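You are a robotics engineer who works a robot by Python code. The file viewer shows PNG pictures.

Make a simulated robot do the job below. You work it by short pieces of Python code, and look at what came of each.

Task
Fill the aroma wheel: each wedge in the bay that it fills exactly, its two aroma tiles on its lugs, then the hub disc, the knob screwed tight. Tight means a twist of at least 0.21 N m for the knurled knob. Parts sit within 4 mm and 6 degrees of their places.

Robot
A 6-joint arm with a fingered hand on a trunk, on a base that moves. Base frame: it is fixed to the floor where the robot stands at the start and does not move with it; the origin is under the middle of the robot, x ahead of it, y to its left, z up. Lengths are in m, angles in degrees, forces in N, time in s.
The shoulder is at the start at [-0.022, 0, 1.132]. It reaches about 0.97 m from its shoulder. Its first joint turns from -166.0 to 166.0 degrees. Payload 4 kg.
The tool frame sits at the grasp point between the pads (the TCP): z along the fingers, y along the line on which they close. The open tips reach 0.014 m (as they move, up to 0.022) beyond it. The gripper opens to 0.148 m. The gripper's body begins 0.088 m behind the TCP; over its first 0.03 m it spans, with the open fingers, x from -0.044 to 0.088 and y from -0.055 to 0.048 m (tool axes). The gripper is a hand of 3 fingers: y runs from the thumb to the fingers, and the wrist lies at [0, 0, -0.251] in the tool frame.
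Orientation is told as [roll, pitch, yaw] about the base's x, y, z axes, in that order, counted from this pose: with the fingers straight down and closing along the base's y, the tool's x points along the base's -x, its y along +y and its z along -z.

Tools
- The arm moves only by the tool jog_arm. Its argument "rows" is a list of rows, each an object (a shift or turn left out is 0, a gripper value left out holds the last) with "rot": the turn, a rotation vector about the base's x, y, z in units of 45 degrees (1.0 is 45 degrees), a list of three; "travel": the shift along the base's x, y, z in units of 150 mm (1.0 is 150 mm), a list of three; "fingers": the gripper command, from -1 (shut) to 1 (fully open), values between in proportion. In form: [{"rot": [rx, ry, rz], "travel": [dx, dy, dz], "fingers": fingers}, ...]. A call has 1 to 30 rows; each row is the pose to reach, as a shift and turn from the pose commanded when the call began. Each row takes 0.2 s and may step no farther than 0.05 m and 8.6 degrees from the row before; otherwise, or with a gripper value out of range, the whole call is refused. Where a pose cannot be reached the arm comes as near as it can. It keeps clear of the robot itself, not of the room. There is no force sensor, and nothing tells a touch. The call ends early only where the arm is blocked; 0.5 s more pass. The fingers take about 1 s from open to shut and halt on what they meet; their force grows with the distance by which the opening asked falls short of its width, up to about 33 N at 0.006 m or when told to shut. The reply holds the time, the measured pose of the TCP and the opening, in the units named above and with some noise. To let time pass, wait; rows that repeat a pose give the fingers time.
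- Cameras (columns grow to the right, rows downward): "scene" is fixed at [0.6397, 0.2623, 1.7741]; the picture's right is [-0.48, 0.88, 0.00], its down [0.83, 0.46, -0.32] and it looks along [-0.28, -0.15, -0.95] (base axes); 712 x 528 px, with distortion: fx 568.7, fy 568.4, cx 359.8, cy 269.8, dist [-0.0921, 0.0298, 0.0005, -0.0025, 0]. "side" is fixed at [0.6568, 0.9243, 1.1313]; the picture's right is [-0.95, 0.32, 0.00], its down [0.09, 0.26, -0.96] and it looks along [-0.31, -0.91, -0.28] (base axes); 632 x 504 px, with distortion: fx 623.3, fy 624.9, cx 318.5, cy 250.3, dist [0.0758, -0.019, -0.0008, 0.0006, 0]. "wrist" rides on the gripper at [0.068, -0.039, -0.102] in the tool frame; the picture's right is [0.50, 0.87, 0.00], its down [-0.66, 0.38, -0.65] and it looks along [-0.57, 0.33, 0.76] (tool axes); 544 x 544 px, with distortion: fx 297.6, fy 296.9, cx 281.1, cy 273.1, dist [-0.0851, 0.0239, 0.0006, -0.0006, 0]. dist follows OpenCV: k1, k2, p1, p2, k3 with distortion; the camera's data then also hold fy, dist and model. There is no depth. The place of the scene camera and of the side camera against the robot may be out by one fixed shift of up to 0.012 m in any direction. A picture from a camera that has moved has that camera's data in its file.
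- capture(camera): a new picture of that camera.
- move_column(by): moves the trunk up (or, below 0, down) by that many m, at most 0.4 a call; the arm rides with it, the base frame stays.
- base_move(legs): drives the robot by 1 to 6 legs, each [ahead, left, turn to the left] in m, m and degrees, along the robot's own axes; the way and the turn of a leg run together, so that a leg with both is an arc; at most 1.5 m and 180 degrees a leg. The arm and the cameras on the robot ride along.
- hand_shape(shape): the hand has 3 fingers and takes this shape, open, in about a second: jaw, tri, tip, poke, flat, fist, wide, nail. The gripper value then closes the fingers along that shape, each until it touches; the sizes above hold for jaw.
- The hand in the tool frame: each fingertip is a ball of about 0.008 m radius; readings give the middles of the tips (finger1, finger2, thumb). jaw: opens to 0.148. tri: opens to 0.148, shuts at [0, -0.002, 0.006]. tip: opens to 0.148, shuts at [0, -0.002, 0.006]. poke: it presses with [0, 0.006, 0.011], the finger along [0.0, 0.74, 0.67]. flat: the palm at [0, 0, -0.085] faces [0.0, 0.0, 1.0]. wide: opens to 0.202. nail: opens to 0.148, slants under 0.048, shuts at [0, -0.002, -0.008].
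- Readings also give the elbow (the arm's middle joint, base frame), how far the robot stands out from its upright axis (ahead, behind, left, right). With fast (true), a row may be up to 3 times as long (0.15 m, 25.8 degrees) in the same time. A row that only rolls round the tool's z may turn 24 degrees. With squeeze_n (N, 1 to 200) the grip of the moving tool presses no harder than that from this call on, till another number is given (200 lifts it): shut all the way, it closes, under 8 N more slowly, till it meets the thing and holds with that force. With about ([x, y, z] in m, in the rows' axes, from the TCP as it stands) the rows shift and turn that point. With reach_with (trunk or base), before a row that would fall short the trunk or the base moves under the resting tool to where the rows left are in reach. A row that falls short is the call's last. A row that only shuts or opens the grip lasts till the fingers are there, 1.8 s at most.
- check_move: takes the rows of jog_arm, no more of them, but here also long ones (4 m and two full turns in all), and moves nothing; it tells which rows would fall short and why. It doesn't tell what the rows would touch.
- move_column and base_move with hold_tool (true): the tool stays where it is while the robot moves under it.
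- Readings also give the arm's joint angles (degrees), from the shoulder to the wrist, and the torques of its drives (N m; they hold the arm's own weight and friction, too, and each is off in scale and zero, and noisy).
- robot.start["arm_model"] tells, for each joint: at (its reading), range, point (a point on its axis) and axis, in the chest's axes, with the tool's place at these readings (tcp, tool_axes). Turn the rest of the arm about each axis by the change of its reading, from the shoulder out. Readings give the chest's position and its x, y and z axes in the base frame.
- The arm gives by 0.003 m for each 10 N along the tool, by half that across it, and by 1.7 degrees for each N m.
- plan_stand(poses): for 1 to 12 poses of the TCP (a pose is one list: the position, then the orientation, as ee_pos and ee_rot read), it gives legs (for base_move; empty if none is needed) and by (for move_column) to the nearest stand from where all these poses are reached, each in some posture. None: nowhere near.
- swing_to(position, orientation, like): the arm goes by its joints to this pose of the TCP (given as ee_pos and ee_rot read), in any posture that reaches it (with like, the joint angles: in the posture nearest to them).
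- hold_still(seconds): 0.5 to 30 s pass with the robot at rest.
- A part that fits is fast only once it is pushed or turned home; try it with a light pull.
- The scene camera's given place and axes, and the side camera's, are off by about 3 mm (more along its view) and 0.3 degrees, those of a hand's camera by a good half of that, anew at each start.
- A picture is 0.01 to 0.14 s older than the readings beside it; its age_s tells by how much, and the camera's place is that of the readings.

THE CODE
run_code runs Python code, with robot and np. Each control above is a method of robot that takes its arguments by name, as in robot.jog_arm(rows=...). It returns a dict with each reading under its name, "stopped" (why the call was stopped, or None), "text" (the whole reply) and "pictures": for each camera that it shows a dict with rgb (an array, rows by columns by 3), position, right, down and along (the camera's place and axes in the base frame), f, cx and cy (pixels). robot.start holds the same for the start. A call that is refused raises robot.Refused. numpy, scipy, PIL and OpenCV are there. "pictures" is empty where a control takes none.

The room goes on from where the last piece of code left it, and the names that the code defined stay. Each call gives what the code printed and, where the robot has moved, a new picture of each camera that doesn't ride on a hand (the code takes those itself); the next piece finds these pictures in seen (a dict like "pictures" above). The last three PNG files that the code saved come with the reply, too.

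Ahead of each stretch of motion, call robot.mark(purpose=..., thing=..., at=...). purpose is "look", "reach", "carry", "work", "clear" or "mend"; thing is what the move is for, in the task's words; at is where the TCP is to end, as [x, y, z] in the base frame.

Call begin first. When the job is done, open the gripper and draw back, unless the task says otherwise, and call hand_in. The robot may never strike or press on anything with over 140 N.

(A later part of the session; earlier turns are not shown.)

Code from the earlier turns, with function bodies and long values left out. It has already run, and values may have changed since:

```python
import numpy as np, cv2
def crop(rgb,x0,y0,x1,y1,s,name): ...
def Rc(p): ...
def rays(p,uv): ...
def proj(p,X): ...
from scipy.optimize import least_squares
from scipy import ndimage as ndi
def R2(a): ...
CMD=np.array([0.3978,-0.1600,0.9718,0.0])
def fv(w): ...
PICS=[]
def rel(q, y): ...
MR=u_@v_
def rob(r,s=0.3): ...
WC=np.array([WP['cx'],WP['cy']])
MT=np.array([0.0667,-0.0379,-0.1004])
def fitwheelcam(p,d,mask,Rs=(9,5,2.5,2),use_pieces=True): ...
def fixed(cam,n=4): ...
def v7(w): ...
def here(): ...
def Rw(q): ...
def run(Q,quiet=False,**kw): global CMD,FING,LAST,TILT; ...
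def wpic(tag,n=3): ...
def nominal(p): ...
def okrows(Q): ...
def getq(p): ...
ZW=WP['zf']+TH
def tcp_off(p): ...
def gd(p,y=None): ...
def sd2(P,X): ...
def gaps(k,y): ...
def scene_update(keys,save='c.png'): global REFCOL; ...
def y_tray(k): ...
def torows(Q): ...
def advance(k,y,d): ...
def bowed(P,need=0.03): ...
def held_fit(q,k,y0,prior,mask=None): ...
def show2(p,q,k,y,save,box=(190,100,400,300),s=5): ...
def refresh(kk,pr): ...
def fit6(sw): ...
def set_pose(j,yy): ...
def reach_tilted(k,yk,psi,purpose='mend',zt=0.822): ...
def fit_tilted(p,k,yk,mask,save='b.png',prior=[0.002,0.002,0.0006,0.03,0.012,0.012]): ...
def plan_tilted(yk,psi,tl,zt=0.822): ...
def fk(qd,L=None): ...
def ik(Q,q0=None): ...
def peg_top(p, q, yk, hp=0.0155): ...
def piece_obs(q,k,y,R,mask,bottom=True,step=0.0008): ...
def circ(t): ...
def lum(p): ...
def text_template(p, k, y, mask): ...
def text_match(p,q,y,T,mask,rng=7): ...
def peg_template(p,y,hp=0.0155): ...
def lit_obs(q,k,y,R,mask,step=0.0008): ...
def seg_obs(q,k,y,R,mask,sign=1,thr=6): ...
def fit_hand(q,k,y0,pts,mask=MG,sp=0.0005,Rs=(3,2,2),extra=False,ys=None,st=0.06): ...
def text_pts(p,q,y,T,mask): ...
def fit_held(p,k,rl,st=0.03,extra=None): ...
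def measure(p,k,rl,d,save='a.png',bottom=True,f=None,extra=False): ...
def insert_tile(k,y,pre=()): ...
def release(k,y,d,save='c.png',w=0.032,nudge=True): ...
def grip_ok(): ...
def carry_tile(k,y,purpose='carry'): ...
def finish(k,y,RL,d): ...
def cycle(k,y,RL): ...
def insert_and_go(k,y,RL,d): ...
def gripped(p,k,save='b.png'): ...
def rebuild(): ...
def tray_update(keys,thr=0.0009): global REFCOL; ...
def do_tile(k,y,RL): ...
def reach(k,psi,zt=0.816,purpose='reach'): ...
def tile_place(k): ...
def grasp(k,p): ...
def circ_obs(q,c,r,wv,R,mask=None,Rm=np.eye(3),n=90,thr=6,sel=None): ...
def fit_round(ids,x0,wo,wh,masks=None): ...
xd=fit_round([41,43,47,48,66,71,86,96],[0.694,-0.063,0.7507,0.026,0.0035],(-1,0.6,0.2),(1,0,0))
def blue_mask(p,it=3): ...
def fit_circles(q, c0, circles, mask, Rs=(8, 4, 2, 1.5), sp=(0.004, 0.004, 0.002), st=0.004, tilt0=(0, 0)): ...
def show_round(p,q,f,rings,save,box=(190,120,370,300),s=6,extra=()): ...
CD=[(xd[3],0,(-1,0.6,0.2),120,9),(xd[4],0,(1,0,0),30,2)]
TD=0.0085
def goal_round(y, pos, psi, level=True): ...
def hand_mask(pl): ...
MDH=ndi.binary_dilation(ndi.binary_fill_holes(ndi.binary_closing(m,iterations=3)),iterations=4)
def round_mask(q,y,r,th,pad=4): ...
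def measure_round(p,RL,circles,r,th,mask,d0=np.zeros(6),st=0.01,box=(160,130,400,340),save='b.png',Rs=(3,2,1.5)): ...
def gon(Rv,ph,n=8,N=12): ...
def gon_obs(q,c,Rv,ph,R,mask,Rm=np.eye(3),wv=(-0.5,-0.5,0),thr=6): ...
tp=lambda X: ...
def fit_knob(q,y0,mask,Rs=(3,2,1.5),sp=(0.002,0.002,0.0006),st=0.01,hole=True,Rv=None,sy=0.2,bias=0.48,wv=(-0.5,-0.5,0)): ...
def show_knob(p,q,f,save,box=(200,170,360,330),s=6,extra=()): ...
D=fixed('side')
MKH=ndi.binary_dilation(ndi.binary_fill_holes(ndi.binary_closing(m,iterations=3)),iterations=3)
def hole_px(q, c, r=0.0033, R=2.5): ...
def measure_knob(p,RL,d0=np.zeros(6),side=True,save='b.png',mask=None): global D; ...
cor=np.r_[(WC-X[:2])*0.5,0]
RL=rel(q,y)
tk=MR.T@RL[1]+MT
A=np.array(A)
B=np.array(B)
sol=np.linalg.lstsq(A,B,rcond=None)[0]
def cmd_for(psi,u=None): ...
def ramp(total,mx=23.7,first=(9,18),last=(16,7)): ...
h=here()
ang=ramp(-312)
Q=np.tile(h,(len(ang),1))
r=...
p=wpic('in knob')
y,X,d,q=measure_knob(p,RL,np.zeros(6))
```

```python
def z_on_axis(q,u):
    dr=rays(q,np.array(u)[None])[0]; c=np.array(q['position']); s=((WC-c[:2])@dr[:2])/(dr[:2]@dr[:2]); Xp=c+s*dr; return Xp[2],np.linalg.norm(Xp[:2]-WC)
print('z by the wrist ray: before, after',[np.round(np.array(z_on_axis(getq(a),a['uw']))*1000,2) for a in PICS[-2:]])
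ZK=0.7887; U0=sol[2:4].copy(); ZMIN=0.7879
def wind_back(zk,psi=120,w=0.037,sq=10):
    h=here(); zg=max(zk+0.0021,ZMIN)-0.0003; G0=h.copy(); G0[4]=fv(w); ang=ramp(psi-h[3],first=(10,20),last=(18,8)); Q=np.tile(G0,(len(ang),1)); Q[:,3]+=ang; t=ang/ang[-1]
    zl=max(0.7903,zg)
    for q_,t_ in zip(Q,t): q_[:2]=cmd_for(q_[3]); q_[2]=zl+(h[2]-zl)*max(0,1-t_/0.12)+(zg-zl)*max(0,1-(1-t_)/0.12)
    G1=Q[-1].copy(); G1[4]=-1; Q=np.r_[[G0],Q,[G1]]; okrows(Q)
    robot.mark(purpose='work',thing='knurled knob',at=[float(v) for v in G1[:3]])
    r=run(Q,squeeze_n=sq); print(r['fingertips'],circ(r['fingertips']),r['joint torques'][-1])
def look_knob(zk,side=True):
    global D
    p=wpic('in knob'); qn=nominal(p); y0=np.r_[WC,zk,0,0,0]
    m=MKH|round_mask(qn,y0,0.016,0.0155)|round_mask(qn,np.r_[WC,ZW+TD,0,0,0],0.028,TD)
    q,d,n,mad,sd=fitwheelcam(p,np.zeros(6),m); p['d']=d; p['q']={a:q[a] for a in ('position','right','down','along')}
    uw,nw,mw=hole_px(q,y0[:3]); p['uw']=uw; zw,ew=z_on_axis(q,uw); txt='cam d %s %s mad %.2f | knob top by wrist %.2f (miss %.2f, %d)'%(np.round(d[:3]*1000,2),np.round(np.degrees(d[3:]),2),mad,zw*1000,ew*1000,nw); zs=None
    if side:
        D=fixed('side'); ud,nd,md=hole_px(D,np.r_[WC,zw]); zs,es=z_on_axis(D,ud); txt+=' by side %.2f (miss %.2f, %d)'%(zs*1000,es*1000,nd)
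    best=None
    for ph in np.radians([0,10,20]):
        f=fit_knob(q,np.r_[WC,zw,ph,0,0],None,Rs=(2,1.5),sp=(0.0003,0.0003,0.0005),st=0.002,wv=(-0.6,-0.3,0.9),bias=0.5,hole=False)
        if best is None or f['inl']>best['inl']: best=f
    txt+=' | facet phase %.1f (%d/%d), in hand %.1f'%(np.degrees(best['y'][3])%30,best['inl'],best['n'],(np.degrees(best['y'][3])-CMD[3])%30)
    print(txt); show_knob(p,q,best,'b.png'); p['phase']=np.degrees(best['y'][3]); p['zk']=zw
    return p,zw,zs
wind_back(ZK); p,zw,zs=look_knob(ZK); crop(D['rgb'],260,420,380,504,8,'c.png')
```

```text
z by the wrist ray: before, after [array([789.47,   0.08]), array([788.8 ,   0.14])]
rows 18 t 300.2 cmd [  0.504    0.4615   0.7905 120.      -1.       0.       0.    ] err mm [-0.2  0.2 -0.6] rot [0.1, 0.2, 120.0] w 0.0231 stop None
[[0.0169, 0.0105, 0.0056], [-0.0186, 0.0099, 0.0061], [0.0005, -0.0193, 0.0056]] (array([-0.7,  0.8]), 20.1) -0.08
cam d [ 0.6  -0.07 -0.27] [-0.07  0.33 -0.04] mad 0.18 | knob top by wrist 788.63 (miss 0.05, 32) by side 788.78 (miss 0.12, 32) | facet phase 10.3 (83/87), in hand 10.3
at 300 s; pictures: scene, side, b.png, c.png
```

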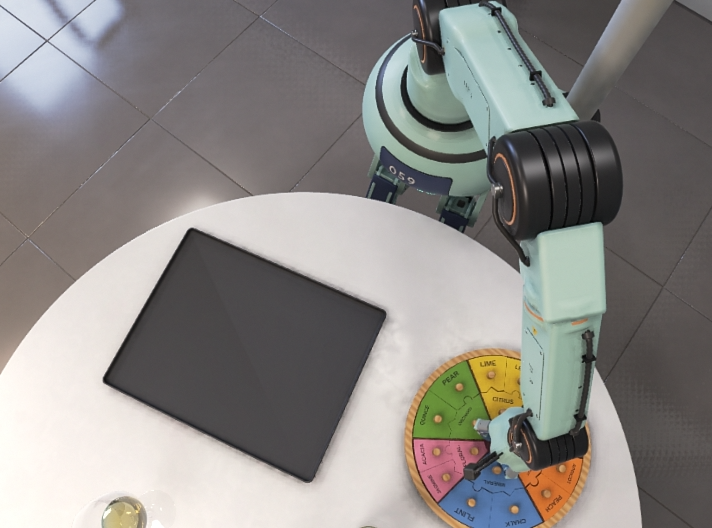

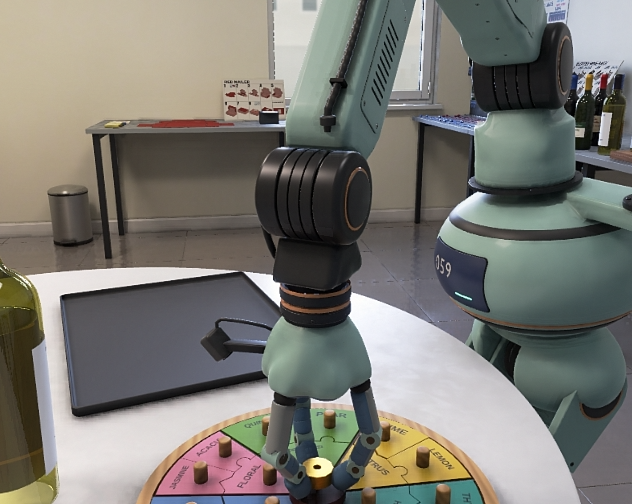

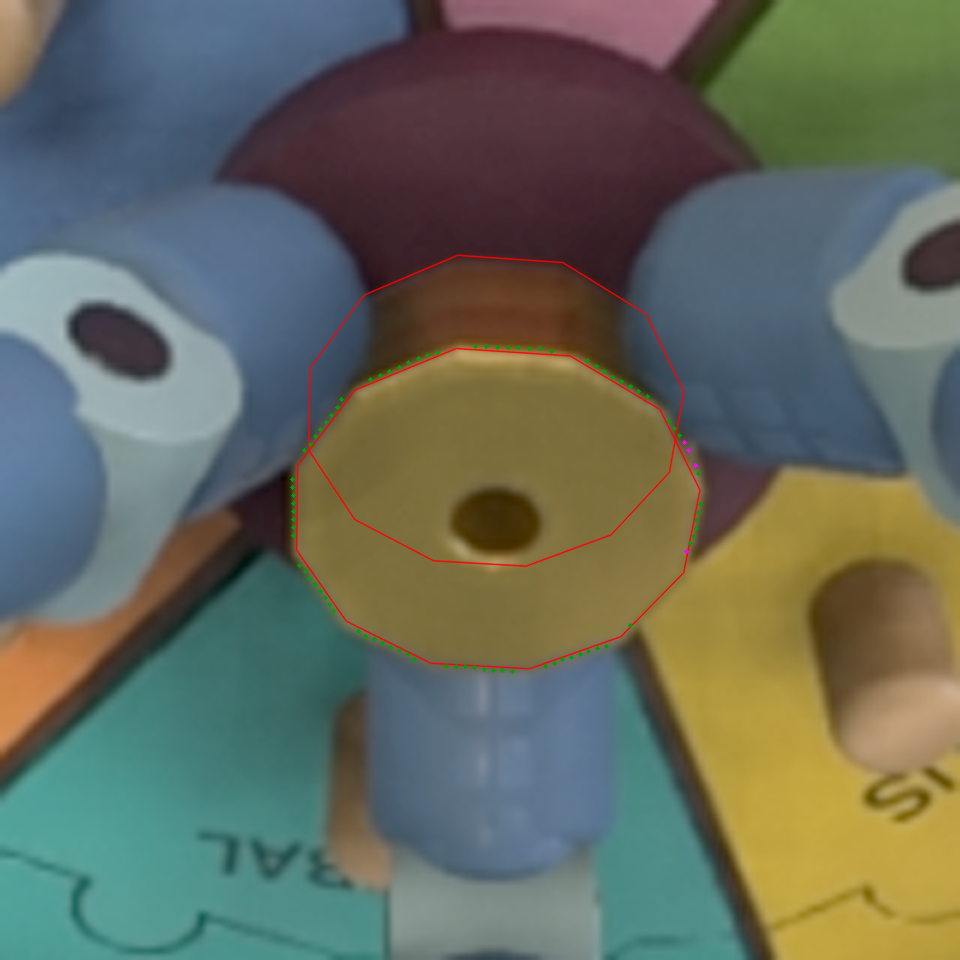

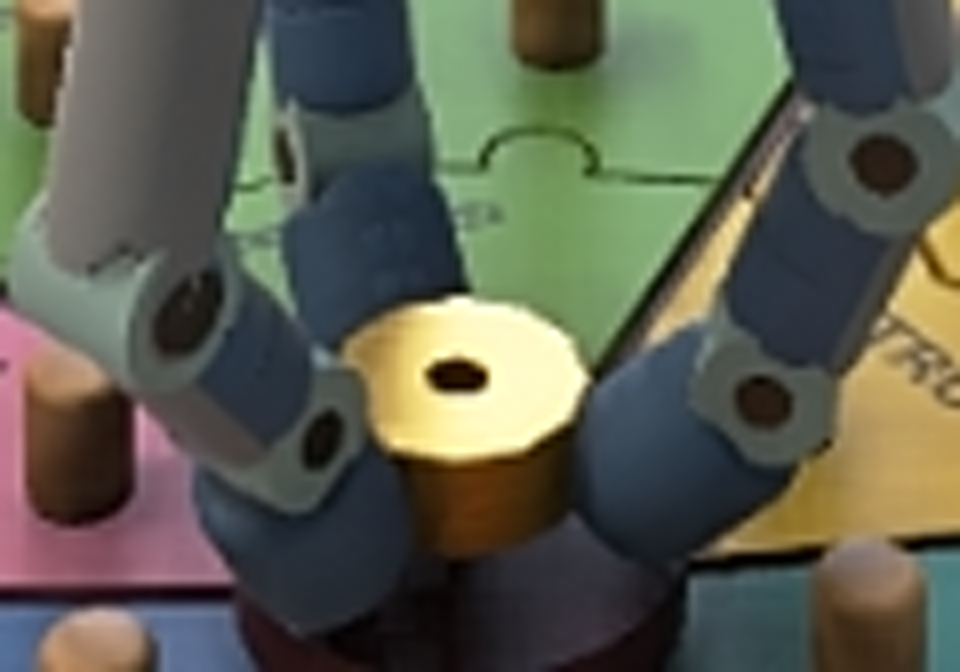

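```python
def turn_on(total,pitch=0.001,sq=None,**kw):
    h=here(); ang=ramp(-total,**kw); Q=np.tile(h,(len(ang),1)); Q[:,3]+=ang
    for q_,a_ in zip(Q,ang): q_[:2]=cmd_for(q_[3]); q_[2]=max(h[2]+a_/360*pitch,min(h[2],ZMIN-0.0002))
    okrows(Q); robot.mark(purpose='work',thing='knurled knob',at=[float(v) for v in Q[-1,:3]])
    r=run(Q) if sq is None else run(Q,squeeze_n=sq); print(r['fingertips'],circ(r['fingertips']),'j7',r['joint angles'][-1],'torque',r['joint torques'][-1]); return r
ZK=(zw+zs)/2
for i in range(2):
    r=turn_on(332); p,zw,_=look_knob(ZK-0.0009,side=False)
    if abs(r['joint torques'][-1]+0.05)>0.17 or ZK-zw<0.0004: print('STOP'); break
    wind_back(zw); p,zw,zs=look_knob(zw); ZK=(zw+zs)/2
crop(D['rgb'],260,420,380,504,8,'c.png')
```

```text
rows 16 t 304.3 cmd [   0.5041    0.462     0.7896 -212.       -1.        0.        0.    ] err mm [ 0.6 -1.5 -0.1] rot [-0.2, -0.1, 147.9] w 0.023 stop None
[[0.0167, 0.0093, 0.006], [-0.0186, 0.0099, 0.0061], [0.0005, -0.0193, 0.0056]] (array([-1.1,  0.5]), 19.9) j7 165.9 torque -0.07
cam d [ 0.8  -1.09 -0.33] [ 0.3   0.27 -0.09] mad 0.19 | knob top by wrist 787.78 (miss 0.07, 32) | facet phase 7.6 (74/87), in hand 9.6
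rows 18 t 309.8 cmd [  0.504    0.4615   0.7896 120.      -1.       0.       0.    ] err mm [-0.9 -1.3  1.2] rot [0.1, 0.0, 119.8] w 0.0237 stop None
[[0.0162, 0.0099, 0.0065], [-0.0186, 0.0099, 0.0061], [-0.0001, -0.0197, 0.0058]] (array([-1.2,  0.2]), 19.9) -0.04
cam d [ 0.23 -0.6   0.75] [ 0.13  0.29 -0.19] mad 0.20 | knob top by wrist 787.70 (miss 0.07, 32) by side 787.78 (miss 0.15, 32) | facet phase 8.5 (86/89), in hand 8.5
rows 16 t 313.5 cmd [   0.5041    0.462     0.7887 -212.       -1.        0.        0.    ] err mm [-1.2 -0.4  1.2] rot [0.0, -0.1, 148.0] w 0.0243 stop None
[[0.0159, 0.0097, 0.0052], [-0.0177, 0.0097, 0.0057], [0.0, -0.019, 0.0057]] (array([-0.9,  0.3]), 19.3) j7 166.0 torque -0.03
cam d [ 0.48 -0.14  0.63] [ 0.19  0.31 -0.05] mad 0.19 | knob top by wrist 786.92 (miss 0.08, 32) | facet phase 8.7 (74/85), in hand 10.7
rows 18 t 319.1 cmd [  0.504    0.4615   0.7887 120.      -1.       0.       0.    ] err mm [ 0.7 -1.1  1.1] rot [-0.2, 0.0, 119.9] w 0.0258 stop None
[[0.0159, 0.0097, 0.0052], [-0.0186, 0.011, 0.0062], [0.0, -0.019, 0.0057]] (array([-1.7,  0.7]), 19.8) -0.12
cam d [-0.46 -1.32  0.33] [ 0.3  -0.03 -0.19] mad 0.19 | knob top by wrist 786.79 (miss 0.04, 32) by side 786.80 (miss 0.09, 32) | facet phase 8.0 (80/88), in hand 8.0
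at 319 s; pictures: scene, side, b.png, c.png
```

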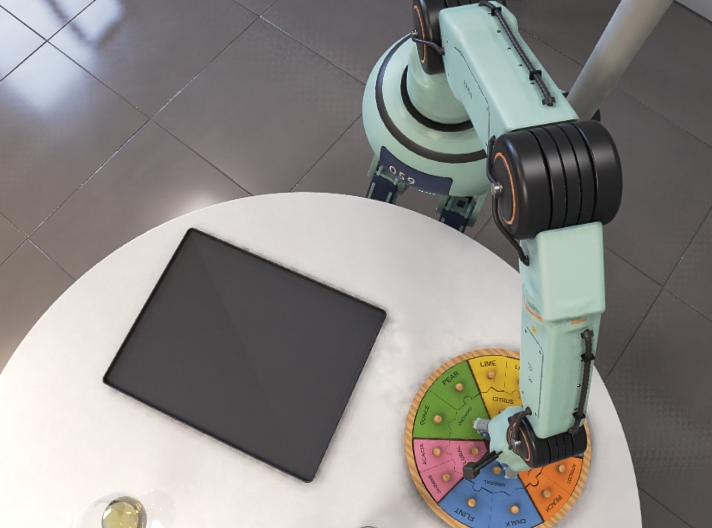

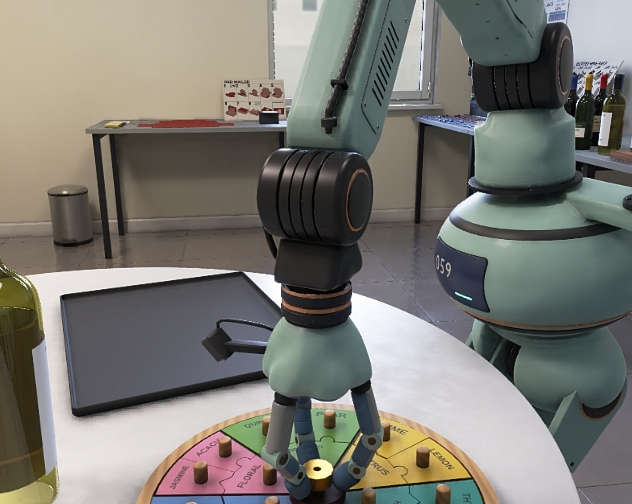

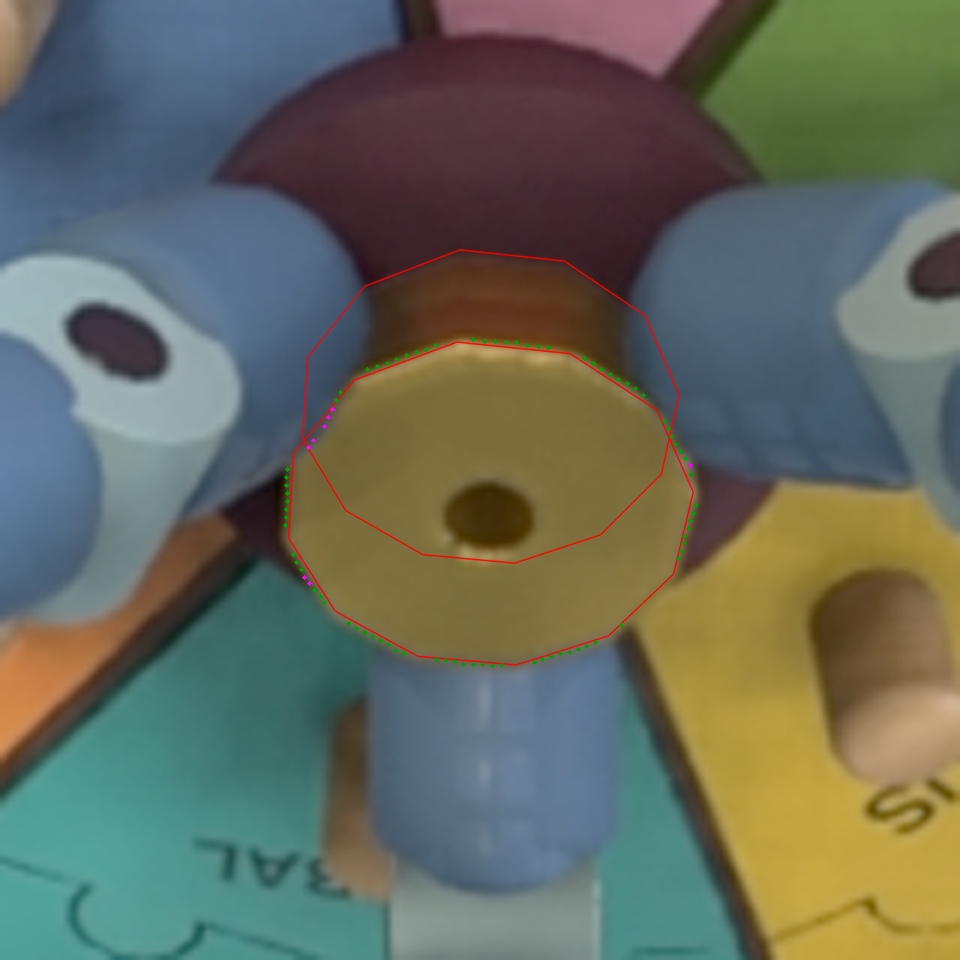

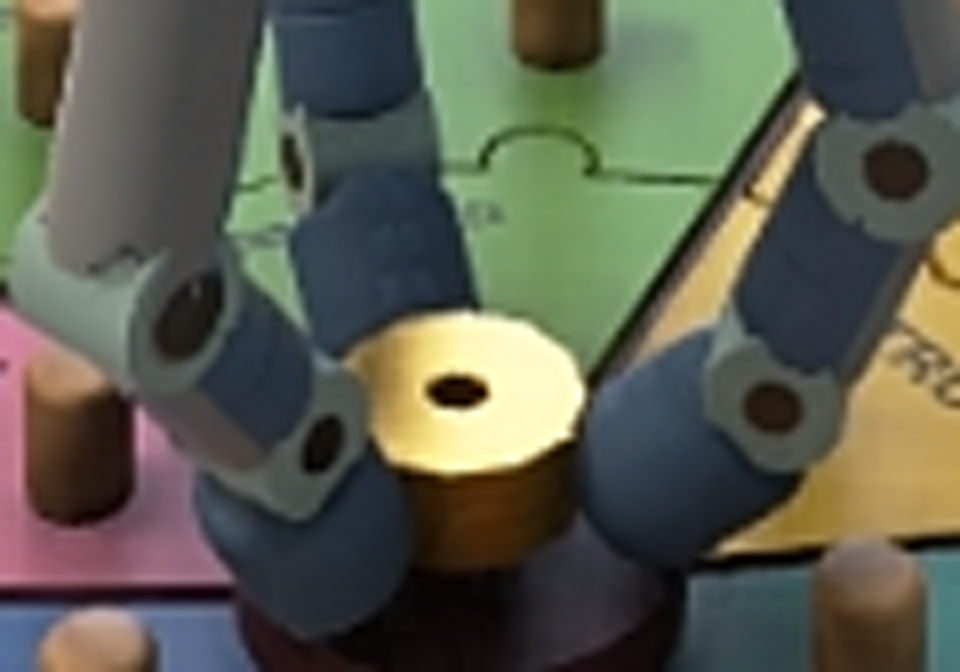

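```python
r=turn_on(332); p,zw,_=look_knob(ZK-0.0009,side=False)
if abs(r['joint torques'][-1]+0.05)<0.17 and ZK-zw>0.0005:
    wind_back(zw,sq=8); p,zw,zs=look_knob(zw); ZK=(zw+zs)/2
crop(D['rgb'],260,420,380,504,8,'c.png')
# the disc's top on the wheel, from its near rim in this picture
q=getq(p); near=lambda X,U:((q['position'][:2]-WC)/np.linalg.norm(q['position'][:2]-WC)@U[:,:2].T)>0.6
for pp in PICS[-7:]:
    if 'q' not in pp: continue
    q=getq(pp); U,E,nv=circ_obs(q,np.r_[WC,ZW+TD],xd[3],(-1,0,-0.5),3,MKH,n=120,thr=2,sel=near)
    if len(U)>8:
        s=least_squares(lambda v:rob(((proj(q,np.r_[WC,v[0]]+xd[3]*U)-E)*nv).sum(1),0.3),[ZW+TD],x_scale=1e-3); print(pp['cmd'][3],len(U),'disc top %.2f'%(s.x[0]*1000),end='; ')
```

```text
rows 16 t 322.7 cmd [   0.5041    0.462     0.7878 -212.       -1.        0.        0.    ] err mm [-0.7 -0.7 -0.2] rot [0.0, -0.3, 148.0] w 0.025 stop None
[[0.0159, 0.0097, 0.0052], [-0.0181, 0.0096, 0.0059], [0.0, -0.019, 0.0057]] (array([-1.1,  0.3]), 19.4) j7 165.8 torque -0.08
cam d [ 0.68 -0.99  0.26] [ 0.24  0.4  -0.01] mad 0.19 | knob top by wrist 785.97 (miss 0.07, 32) | facet phase 6.6 (76/83), in hand 8.6
rows 18 t 329.0 cmd [  0.504    0.4615   0.7878 120.      -1.       0.       0.    ] err mm [-0.5 -0.7 -0.6] rot [-0.1, -0.3, 120.0] w 0.0238 stop None
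[[0.0159, 0.0097, 0.0052], [-0.0181, 0.0096, 0.0059], [0.0, -0.019, 0.0057]] (array([-1.1,  0.3]), 19.4) -0.08
cam d [ 0.76 -1.2  -0.22] [ 0.3   0.33 -0.02] mad 0.20 | knob top by wrist 785.90 (miss 0.04, 32) by side 785.85 (miss 0.10, 32) | facet phase 3.9 (83/87), in hand 3.9
120.0 27 disc top 770.39; -211.99999999999994 27 disc top 770.43; 120.00000000000006 26 disc top 770.45; -211.9999999999999 27 disc top 770.36; 120.00000000000011 23 disc top 770.55; -211.99999999999983 26 disc top 770.31; 119.99999999999994 23 disc top 770.32;
at 329 s; pictures: scene, side, b.png, c.png
```

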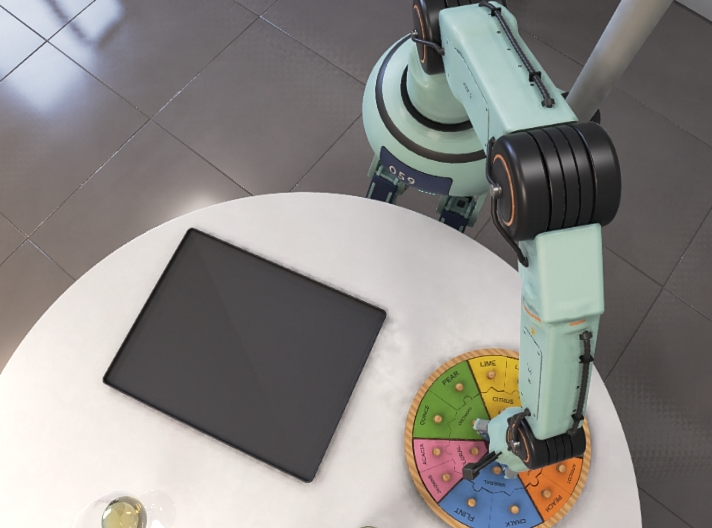

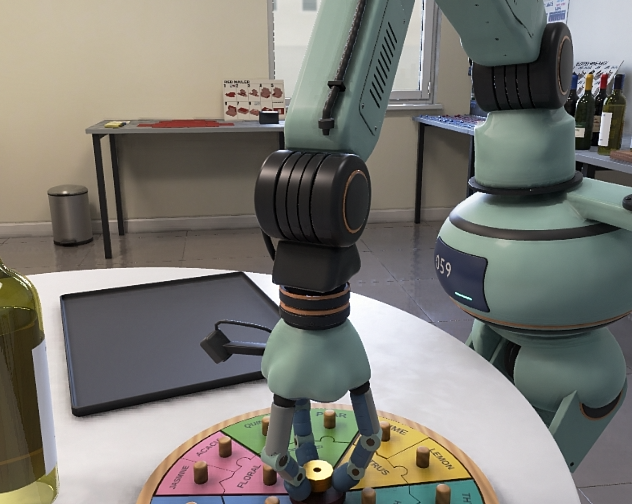

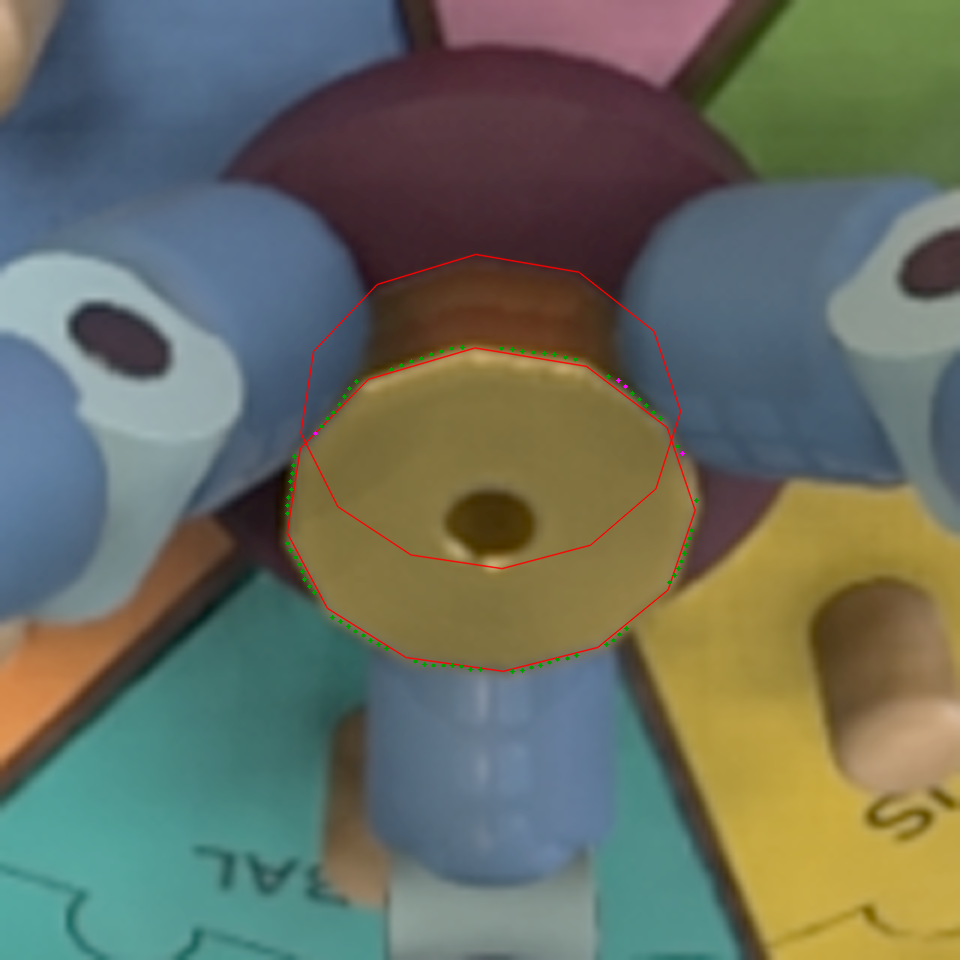

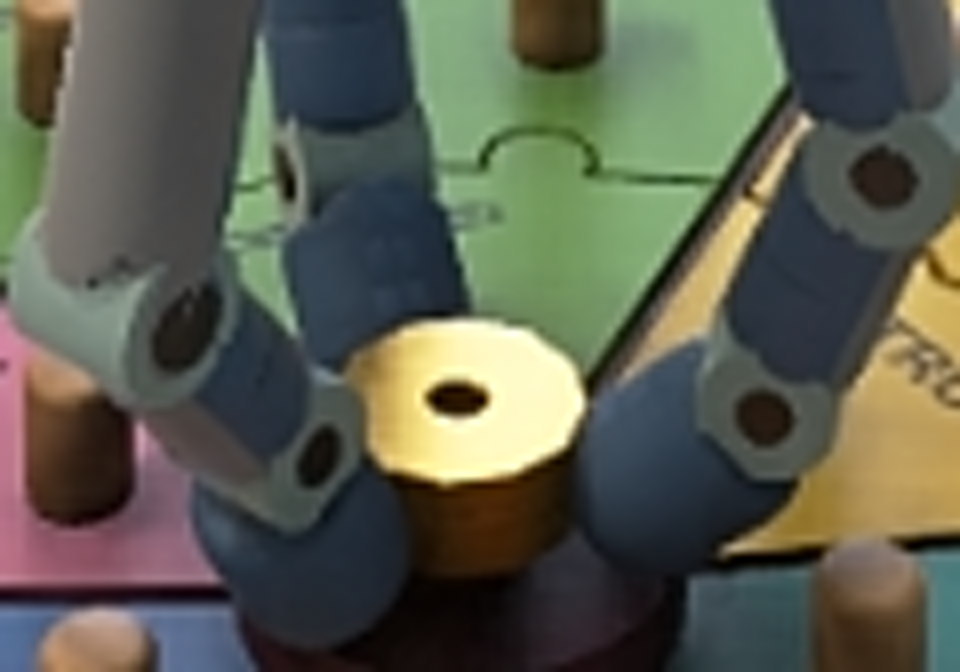

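```python
pr=[a for a in PICS if a['tag']=='rel disc'][-1]; qn=nominal(pr); mb=ndi.binary_dilation(MDH,iterations=22); mb[:, 225:340]&=MDH[:,225:340]
y0=np.r_[WC,ZW+TD,0,0,0]; qr,dr_,n,mad,sd=fitwheelcam(pr,np.array([-0.0009,0.0002,0.0006,0,0,0]),mb|round_mask(qn,y0,0.028,TD)); print(np.round(dr_[:3]*1000,2),n,mad)
f=fit_circles(qr,y0[:3],CD[:1],None,Rs=(3,2,1.5),sp=(0.002,0.002,0.003),st=0.002); print(np.round((f['x'][:3]-y0[:3])*1000,2),f['inl'],f['n'],f['mad'],f['sd'][:3]*1000)
show_round(pr,qr,f,[(xd[3],0),(xd[3],-TD)],'b.png',box=(190,160,390,320),s=5)
# knob's and disc's lower edges on the tray
for a,c,r_,nm in ((PICS[71],xd[:3],xd[3],'disc'),(PICS[96],xd[:3],xd[3],'disc'),(PICS[66],xd[:3],xd[3],'disc')):
    q_=getq(a); nr=lambda X,U:((q_['position'][:2]-c[:2])/np.linalg.norm(q_['position'][:2]-c[:2])@U[:,:2].T)>0.6
    U,E,nv=circ_obs(q_,c-[0,0,TD],r_,(-1,1.3,-0.3),2,None,n=120,thr=1.5,sel=nr)
    if len(U)>8: print(nm,len(U),'thickness %.2f'%(least_squares(lambda v:rob(((proj(q_,c-[0,0,v[0]]+r_*U)-E)*nv).sum(1),0.3),[TD],x_scale=1e-3).x[0]*1000))
```

```text
[-0.99  0.25  0.63] (52, 579) 0.21628199679131108
[-0.14 -0.07  0.4 ] 88 88 0.05643891187359025 [0.0499 0.0722 0.1262]
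disc 35 thickness 7.99
disc 19 thickness 8.31
at 329 s; pictures: b.png
```

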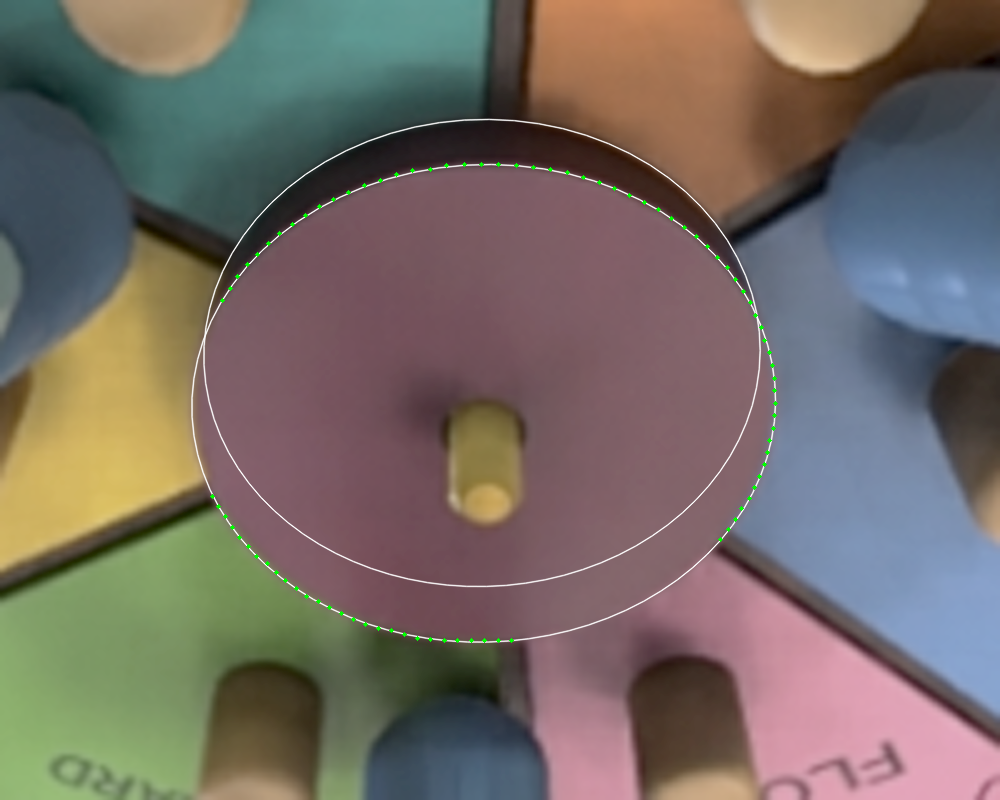

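```python
r=turn_on(240,last=(14,8)); p,zw,_=look_knob(ZK-0.0007,side=False)
if abs(r['joint torques'][-1]+0.06)<0.12 and ZK-zw>0.00045:
    r=turn_on(92,mx=15,first=(8,),last=(10,5)); p,zw,_=look_knob(zw-0.0002,side=False)
```

```text
rows 13 t 331.9 cmd [   0.5031    0.4627    0.7877 -120.       -1.        0.        0.    ] err mm [-0.7 -0.8 -0.2] rot [-0.1, -0.1, -119.9] w 0.0228 stop None
[[0.018, 0.0049, 0.005], [-0.0177, 0.0113, 0.0063], [-0.0003, -0.0185, 0.0056]] (array([-1.1,  1. ]), 19.5) j7 74.2 torque 0.25
cam d [-0.27  0.81  0.26] [-0.28  0.18  0.07] mad 0.22 | knob top by wrist 785.65 (miss 0.13, 32) | facet phase 9.3 (87/94), in hand 9.3
at 332 s; pictures: scene, side, b.png
```

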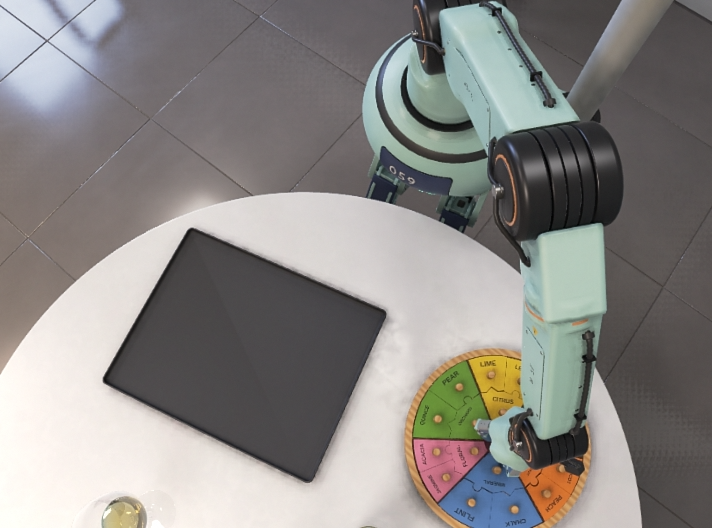

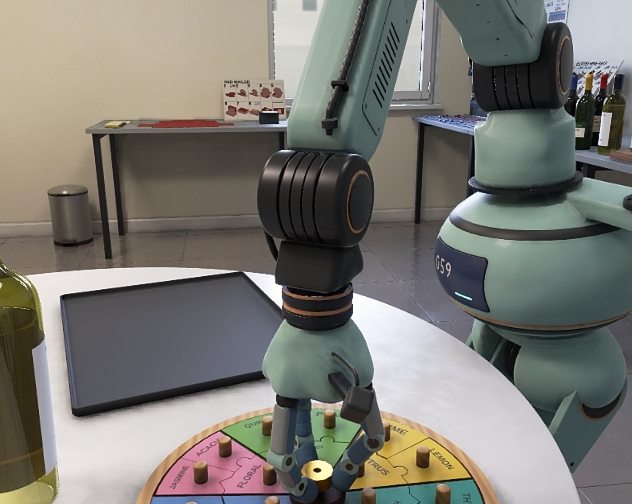

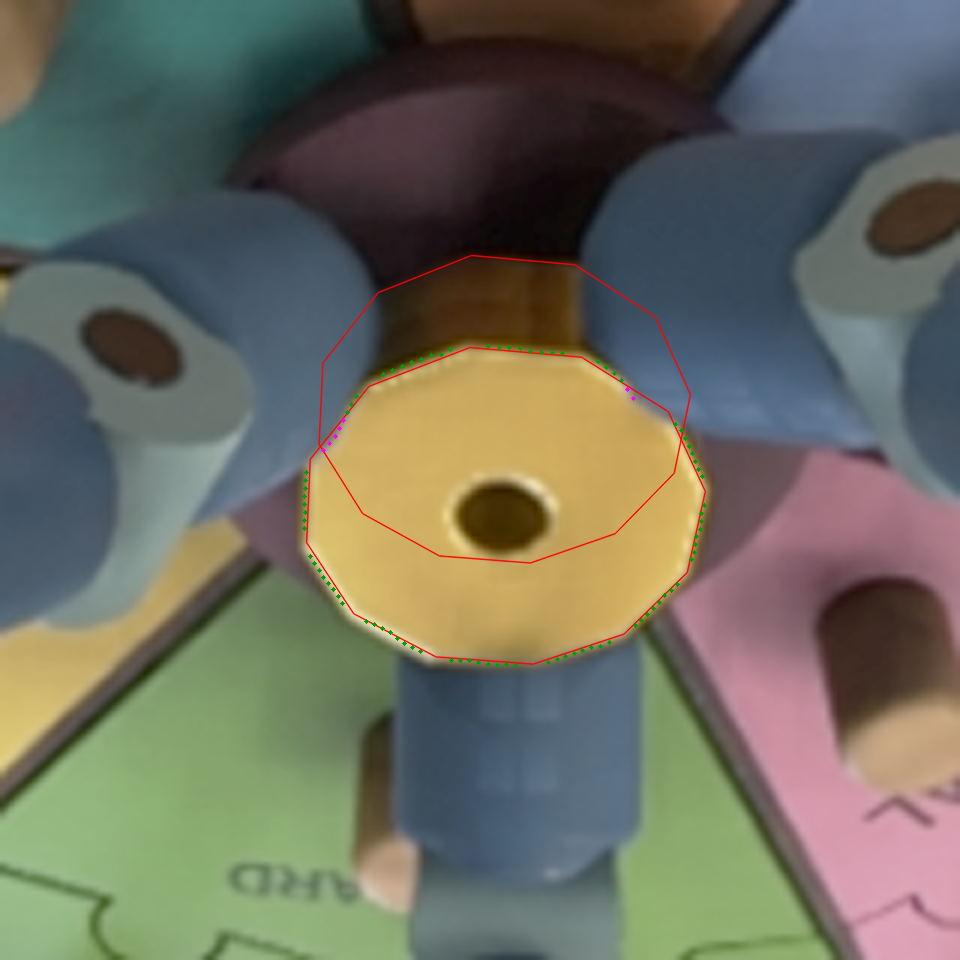

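```python
T=[]
for i in range(8):
    r=robot.capture(camera='wrist')
    if 'joint torques' in r: T.append(r['joint torques'])
print(r.keys())
if T:
    T=np.array(T); print(T[:,-1],T.mean(0))
print(r['text'])
p,zw,zs=look_knob(0.7857,side=True)
```

```text
dict_keys(['stopped', 'text', 'taken', 'pictures'])
taken
cam d [-0.28  0.81  0.31] [-0.28  0.17  0.07] mad 0.22 | knob top by wrist 785.66 (miss 0.12, 32) by side 785.49 (miss 0.05, 32) | facet phase 7.5 (86/93), in hand 7.5
at 332 s; pictures: b.png
```

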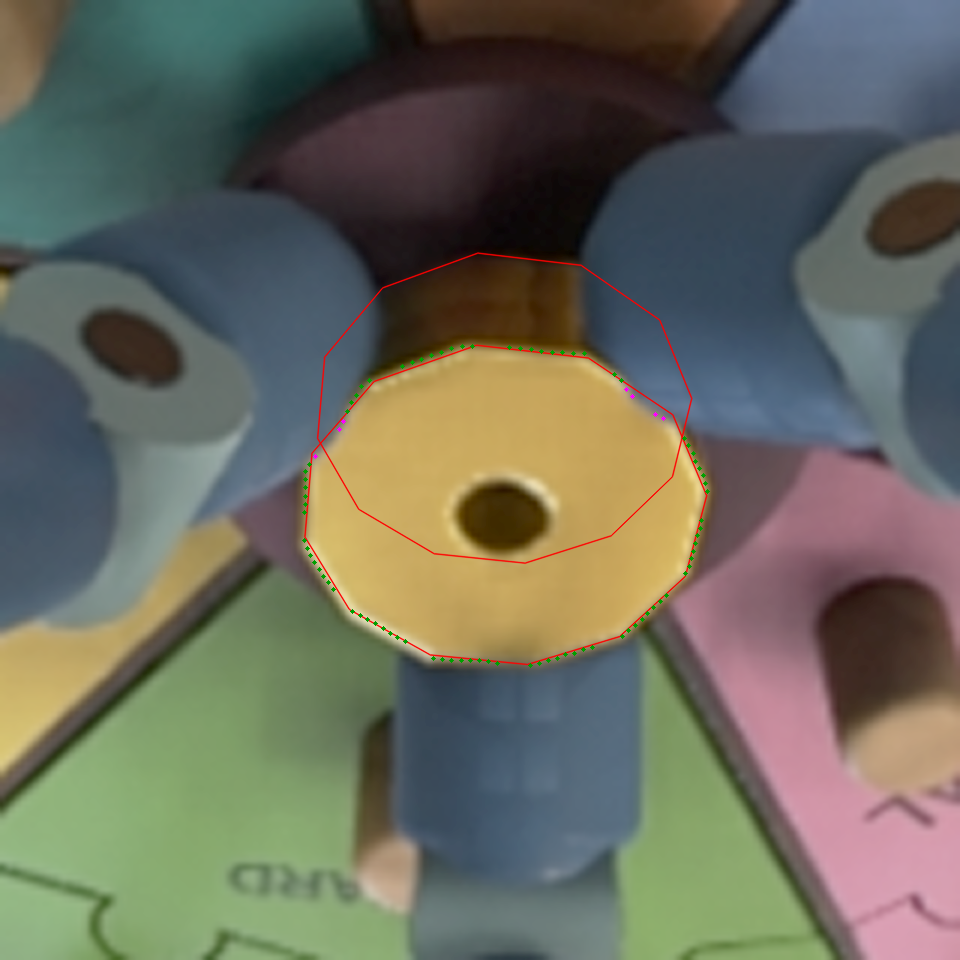

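```python
r=turn_on(28,sq=14,mx=6,first=(2,4),last=(4,2))
print(r['text'])
p,zw,zs=look_knob(0.7856,side=True)
```

```text
rows 7 t 333.6 cmd [   0.5035    0.4627    0.7877 -148.       -1.        0.        0.    ] err mm [-0.4 -0.2 -0.4] rot [-0.1, -0.1, -147.4] w 0.0237 stop None
[[0.0164, 0.0055, 0.0051], [-0.0167, 0.0123, 0.0062], [0.0007, -0.0183, 0.0048]] (array([-1.9,  0.5]), 19.0) j7 101.6 torque 0.34
time: 333.6
ee_pos: [0.5031, 0.4625, 0.7873]
ee_rot: [-0.1, -0.1, -147.4]
grip_width: 0.0237
shape: jaw
fingertips: [[0.0164, 0.0055, 0.0051], [-0.0167, 0.0123, 0.0062], [0.0007, -0.0183, 0.0048]]
joint angles: [-38.1, 52.1, 0.0, 87.5, -7.6, 35.1, 101.6]
joint torques: [-0.15, -21.06, 0.38, -3.54, -0.07, 0.84, 0.34]
elbow: [0.3366, 0.3035, 1.3009]
joints allow a turn about the tool's z of: [70.0, -270.0]
trunk travel left (down, up): [-0.281, 0.036]
robot x, y, heading: [0.0863, 0.1073, 0.1]
stands out: [0.48, 0.273, 0.452, 0.26]
chest position: [0.033, 0.1093, 1.1357]
chest axes: [[0.9921, 0.0, -0.1253], [0.0, 1.0, -0.0003], [0.1253, 0.0003, 0.9921]]
cam d [-0.1   1.31  0.08] [-0.16  0.3   0.62] mad 0.22 | knob top by wrist 785.77 (miss 0.11, 32) by side 785.50 (miss 0.17, 32) | facet phase 11.3 (74/81), in hand 9.3
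at 334 s; pictures: scene, side, b.png
```

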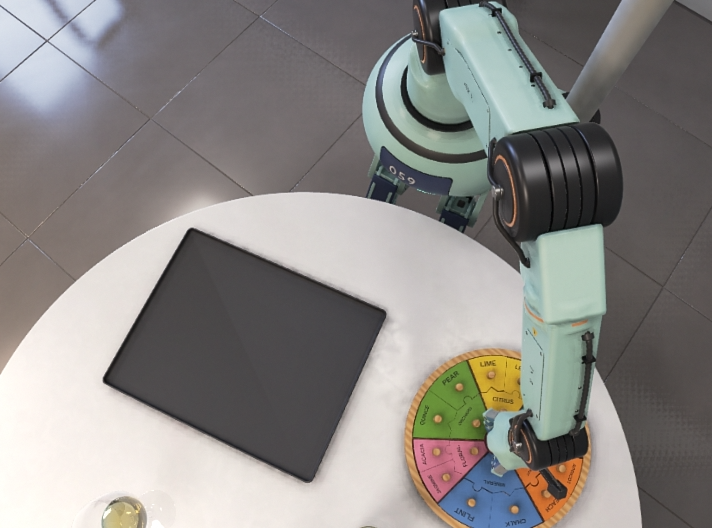

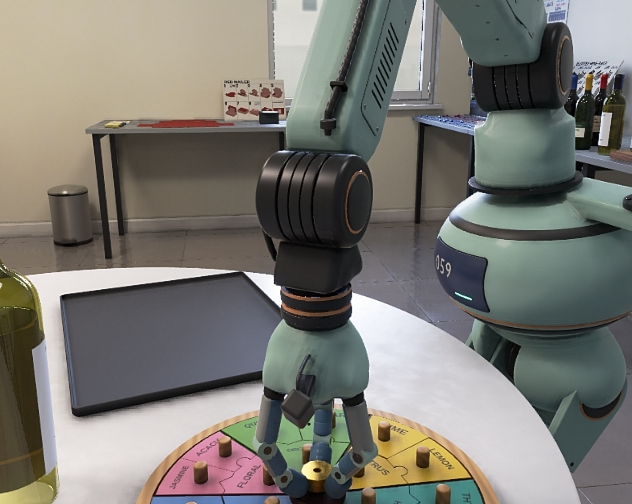

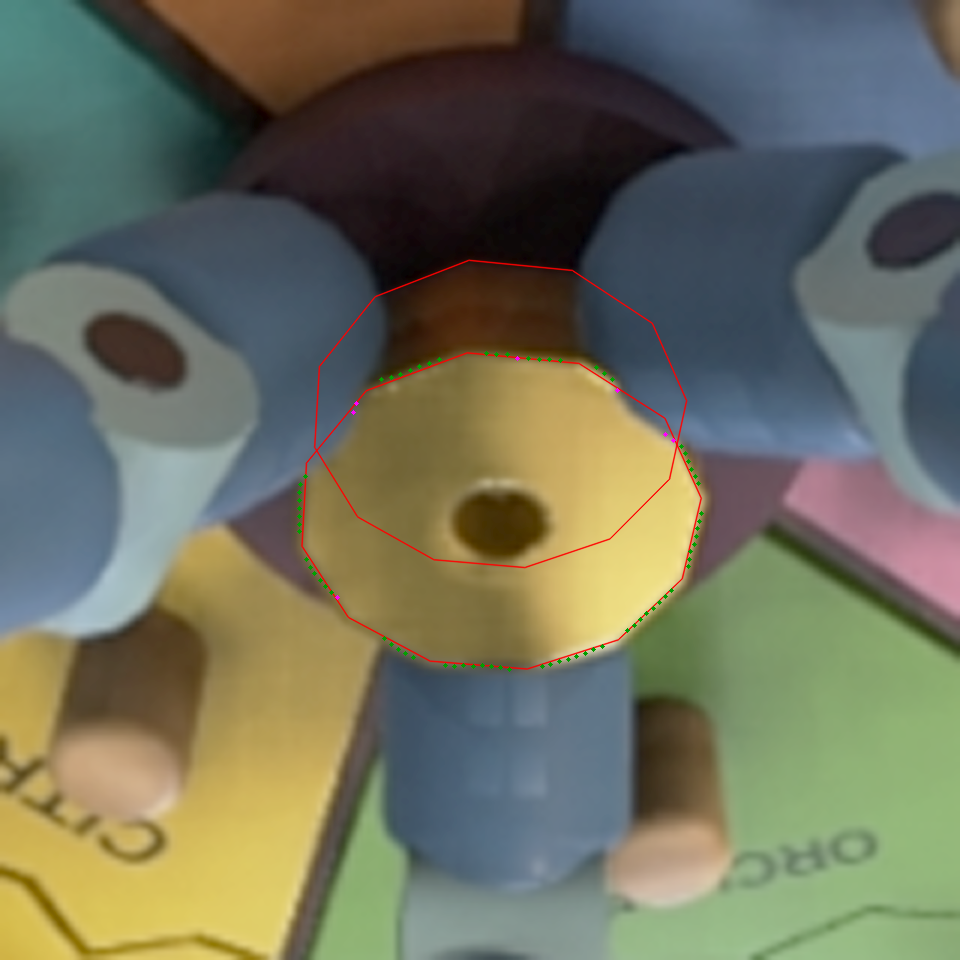

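```python
r=turn_on(12,sq=14,mx=4,first=(2,4),last=(4,2))
print(r['joint torques'], r['ee_rot'])
p,zw,zs=look_knob(0.7856,side=True)
try:
    c=robot.check_move(rows=[{'travel':[0,0,0.1]}]); print(c.keys(), c['text'])
except Exception as e: print(e)
```

```text
rows 4 t 334.6 cmd [   0.5037    0.4626    0.7877 -160.       -1.        0.        0.    ] err mm [-0.4 -0.1 -0.4] rot [0.0, -0.1, -159.4] w 0.0234 stop None
[[0.0187, 0.0068, 0.0053], [-0.0176, 0.0122, 0.0058], [0.0007, -0.0183, 0.0048]] (array([-0.6,  1.6]), 20.0) j7 113.5 torque 0.34
[-2.11, -20.8, 0.4, -3.93, 0.31, 0.65, 0.34] [0.0, -0.1, -159.4]
cam d [ 0.19  1.47 -0.07] [-0.13  0.38  0.69] mad 0.23 | knob top by wrist 785.83 (miss 0.17, 32) by side 785.47 (miss 0.02, 32) | facet phase 29.4 (67/80), in hand 9.4
dict_keys(['stopped', 'text', 'every row is in reach', 'fingertips at the last pose, as now bent (base frame)', 'pictures']) every row is in reach
fingertips at the last pose, as now bent (base frame): [[0.522, 0.462, 0.797], [0.491, 0.444, 0.796], [0.497, 0.478, 0.797]]
at 335 s; pictures: scene, side, b.png
```

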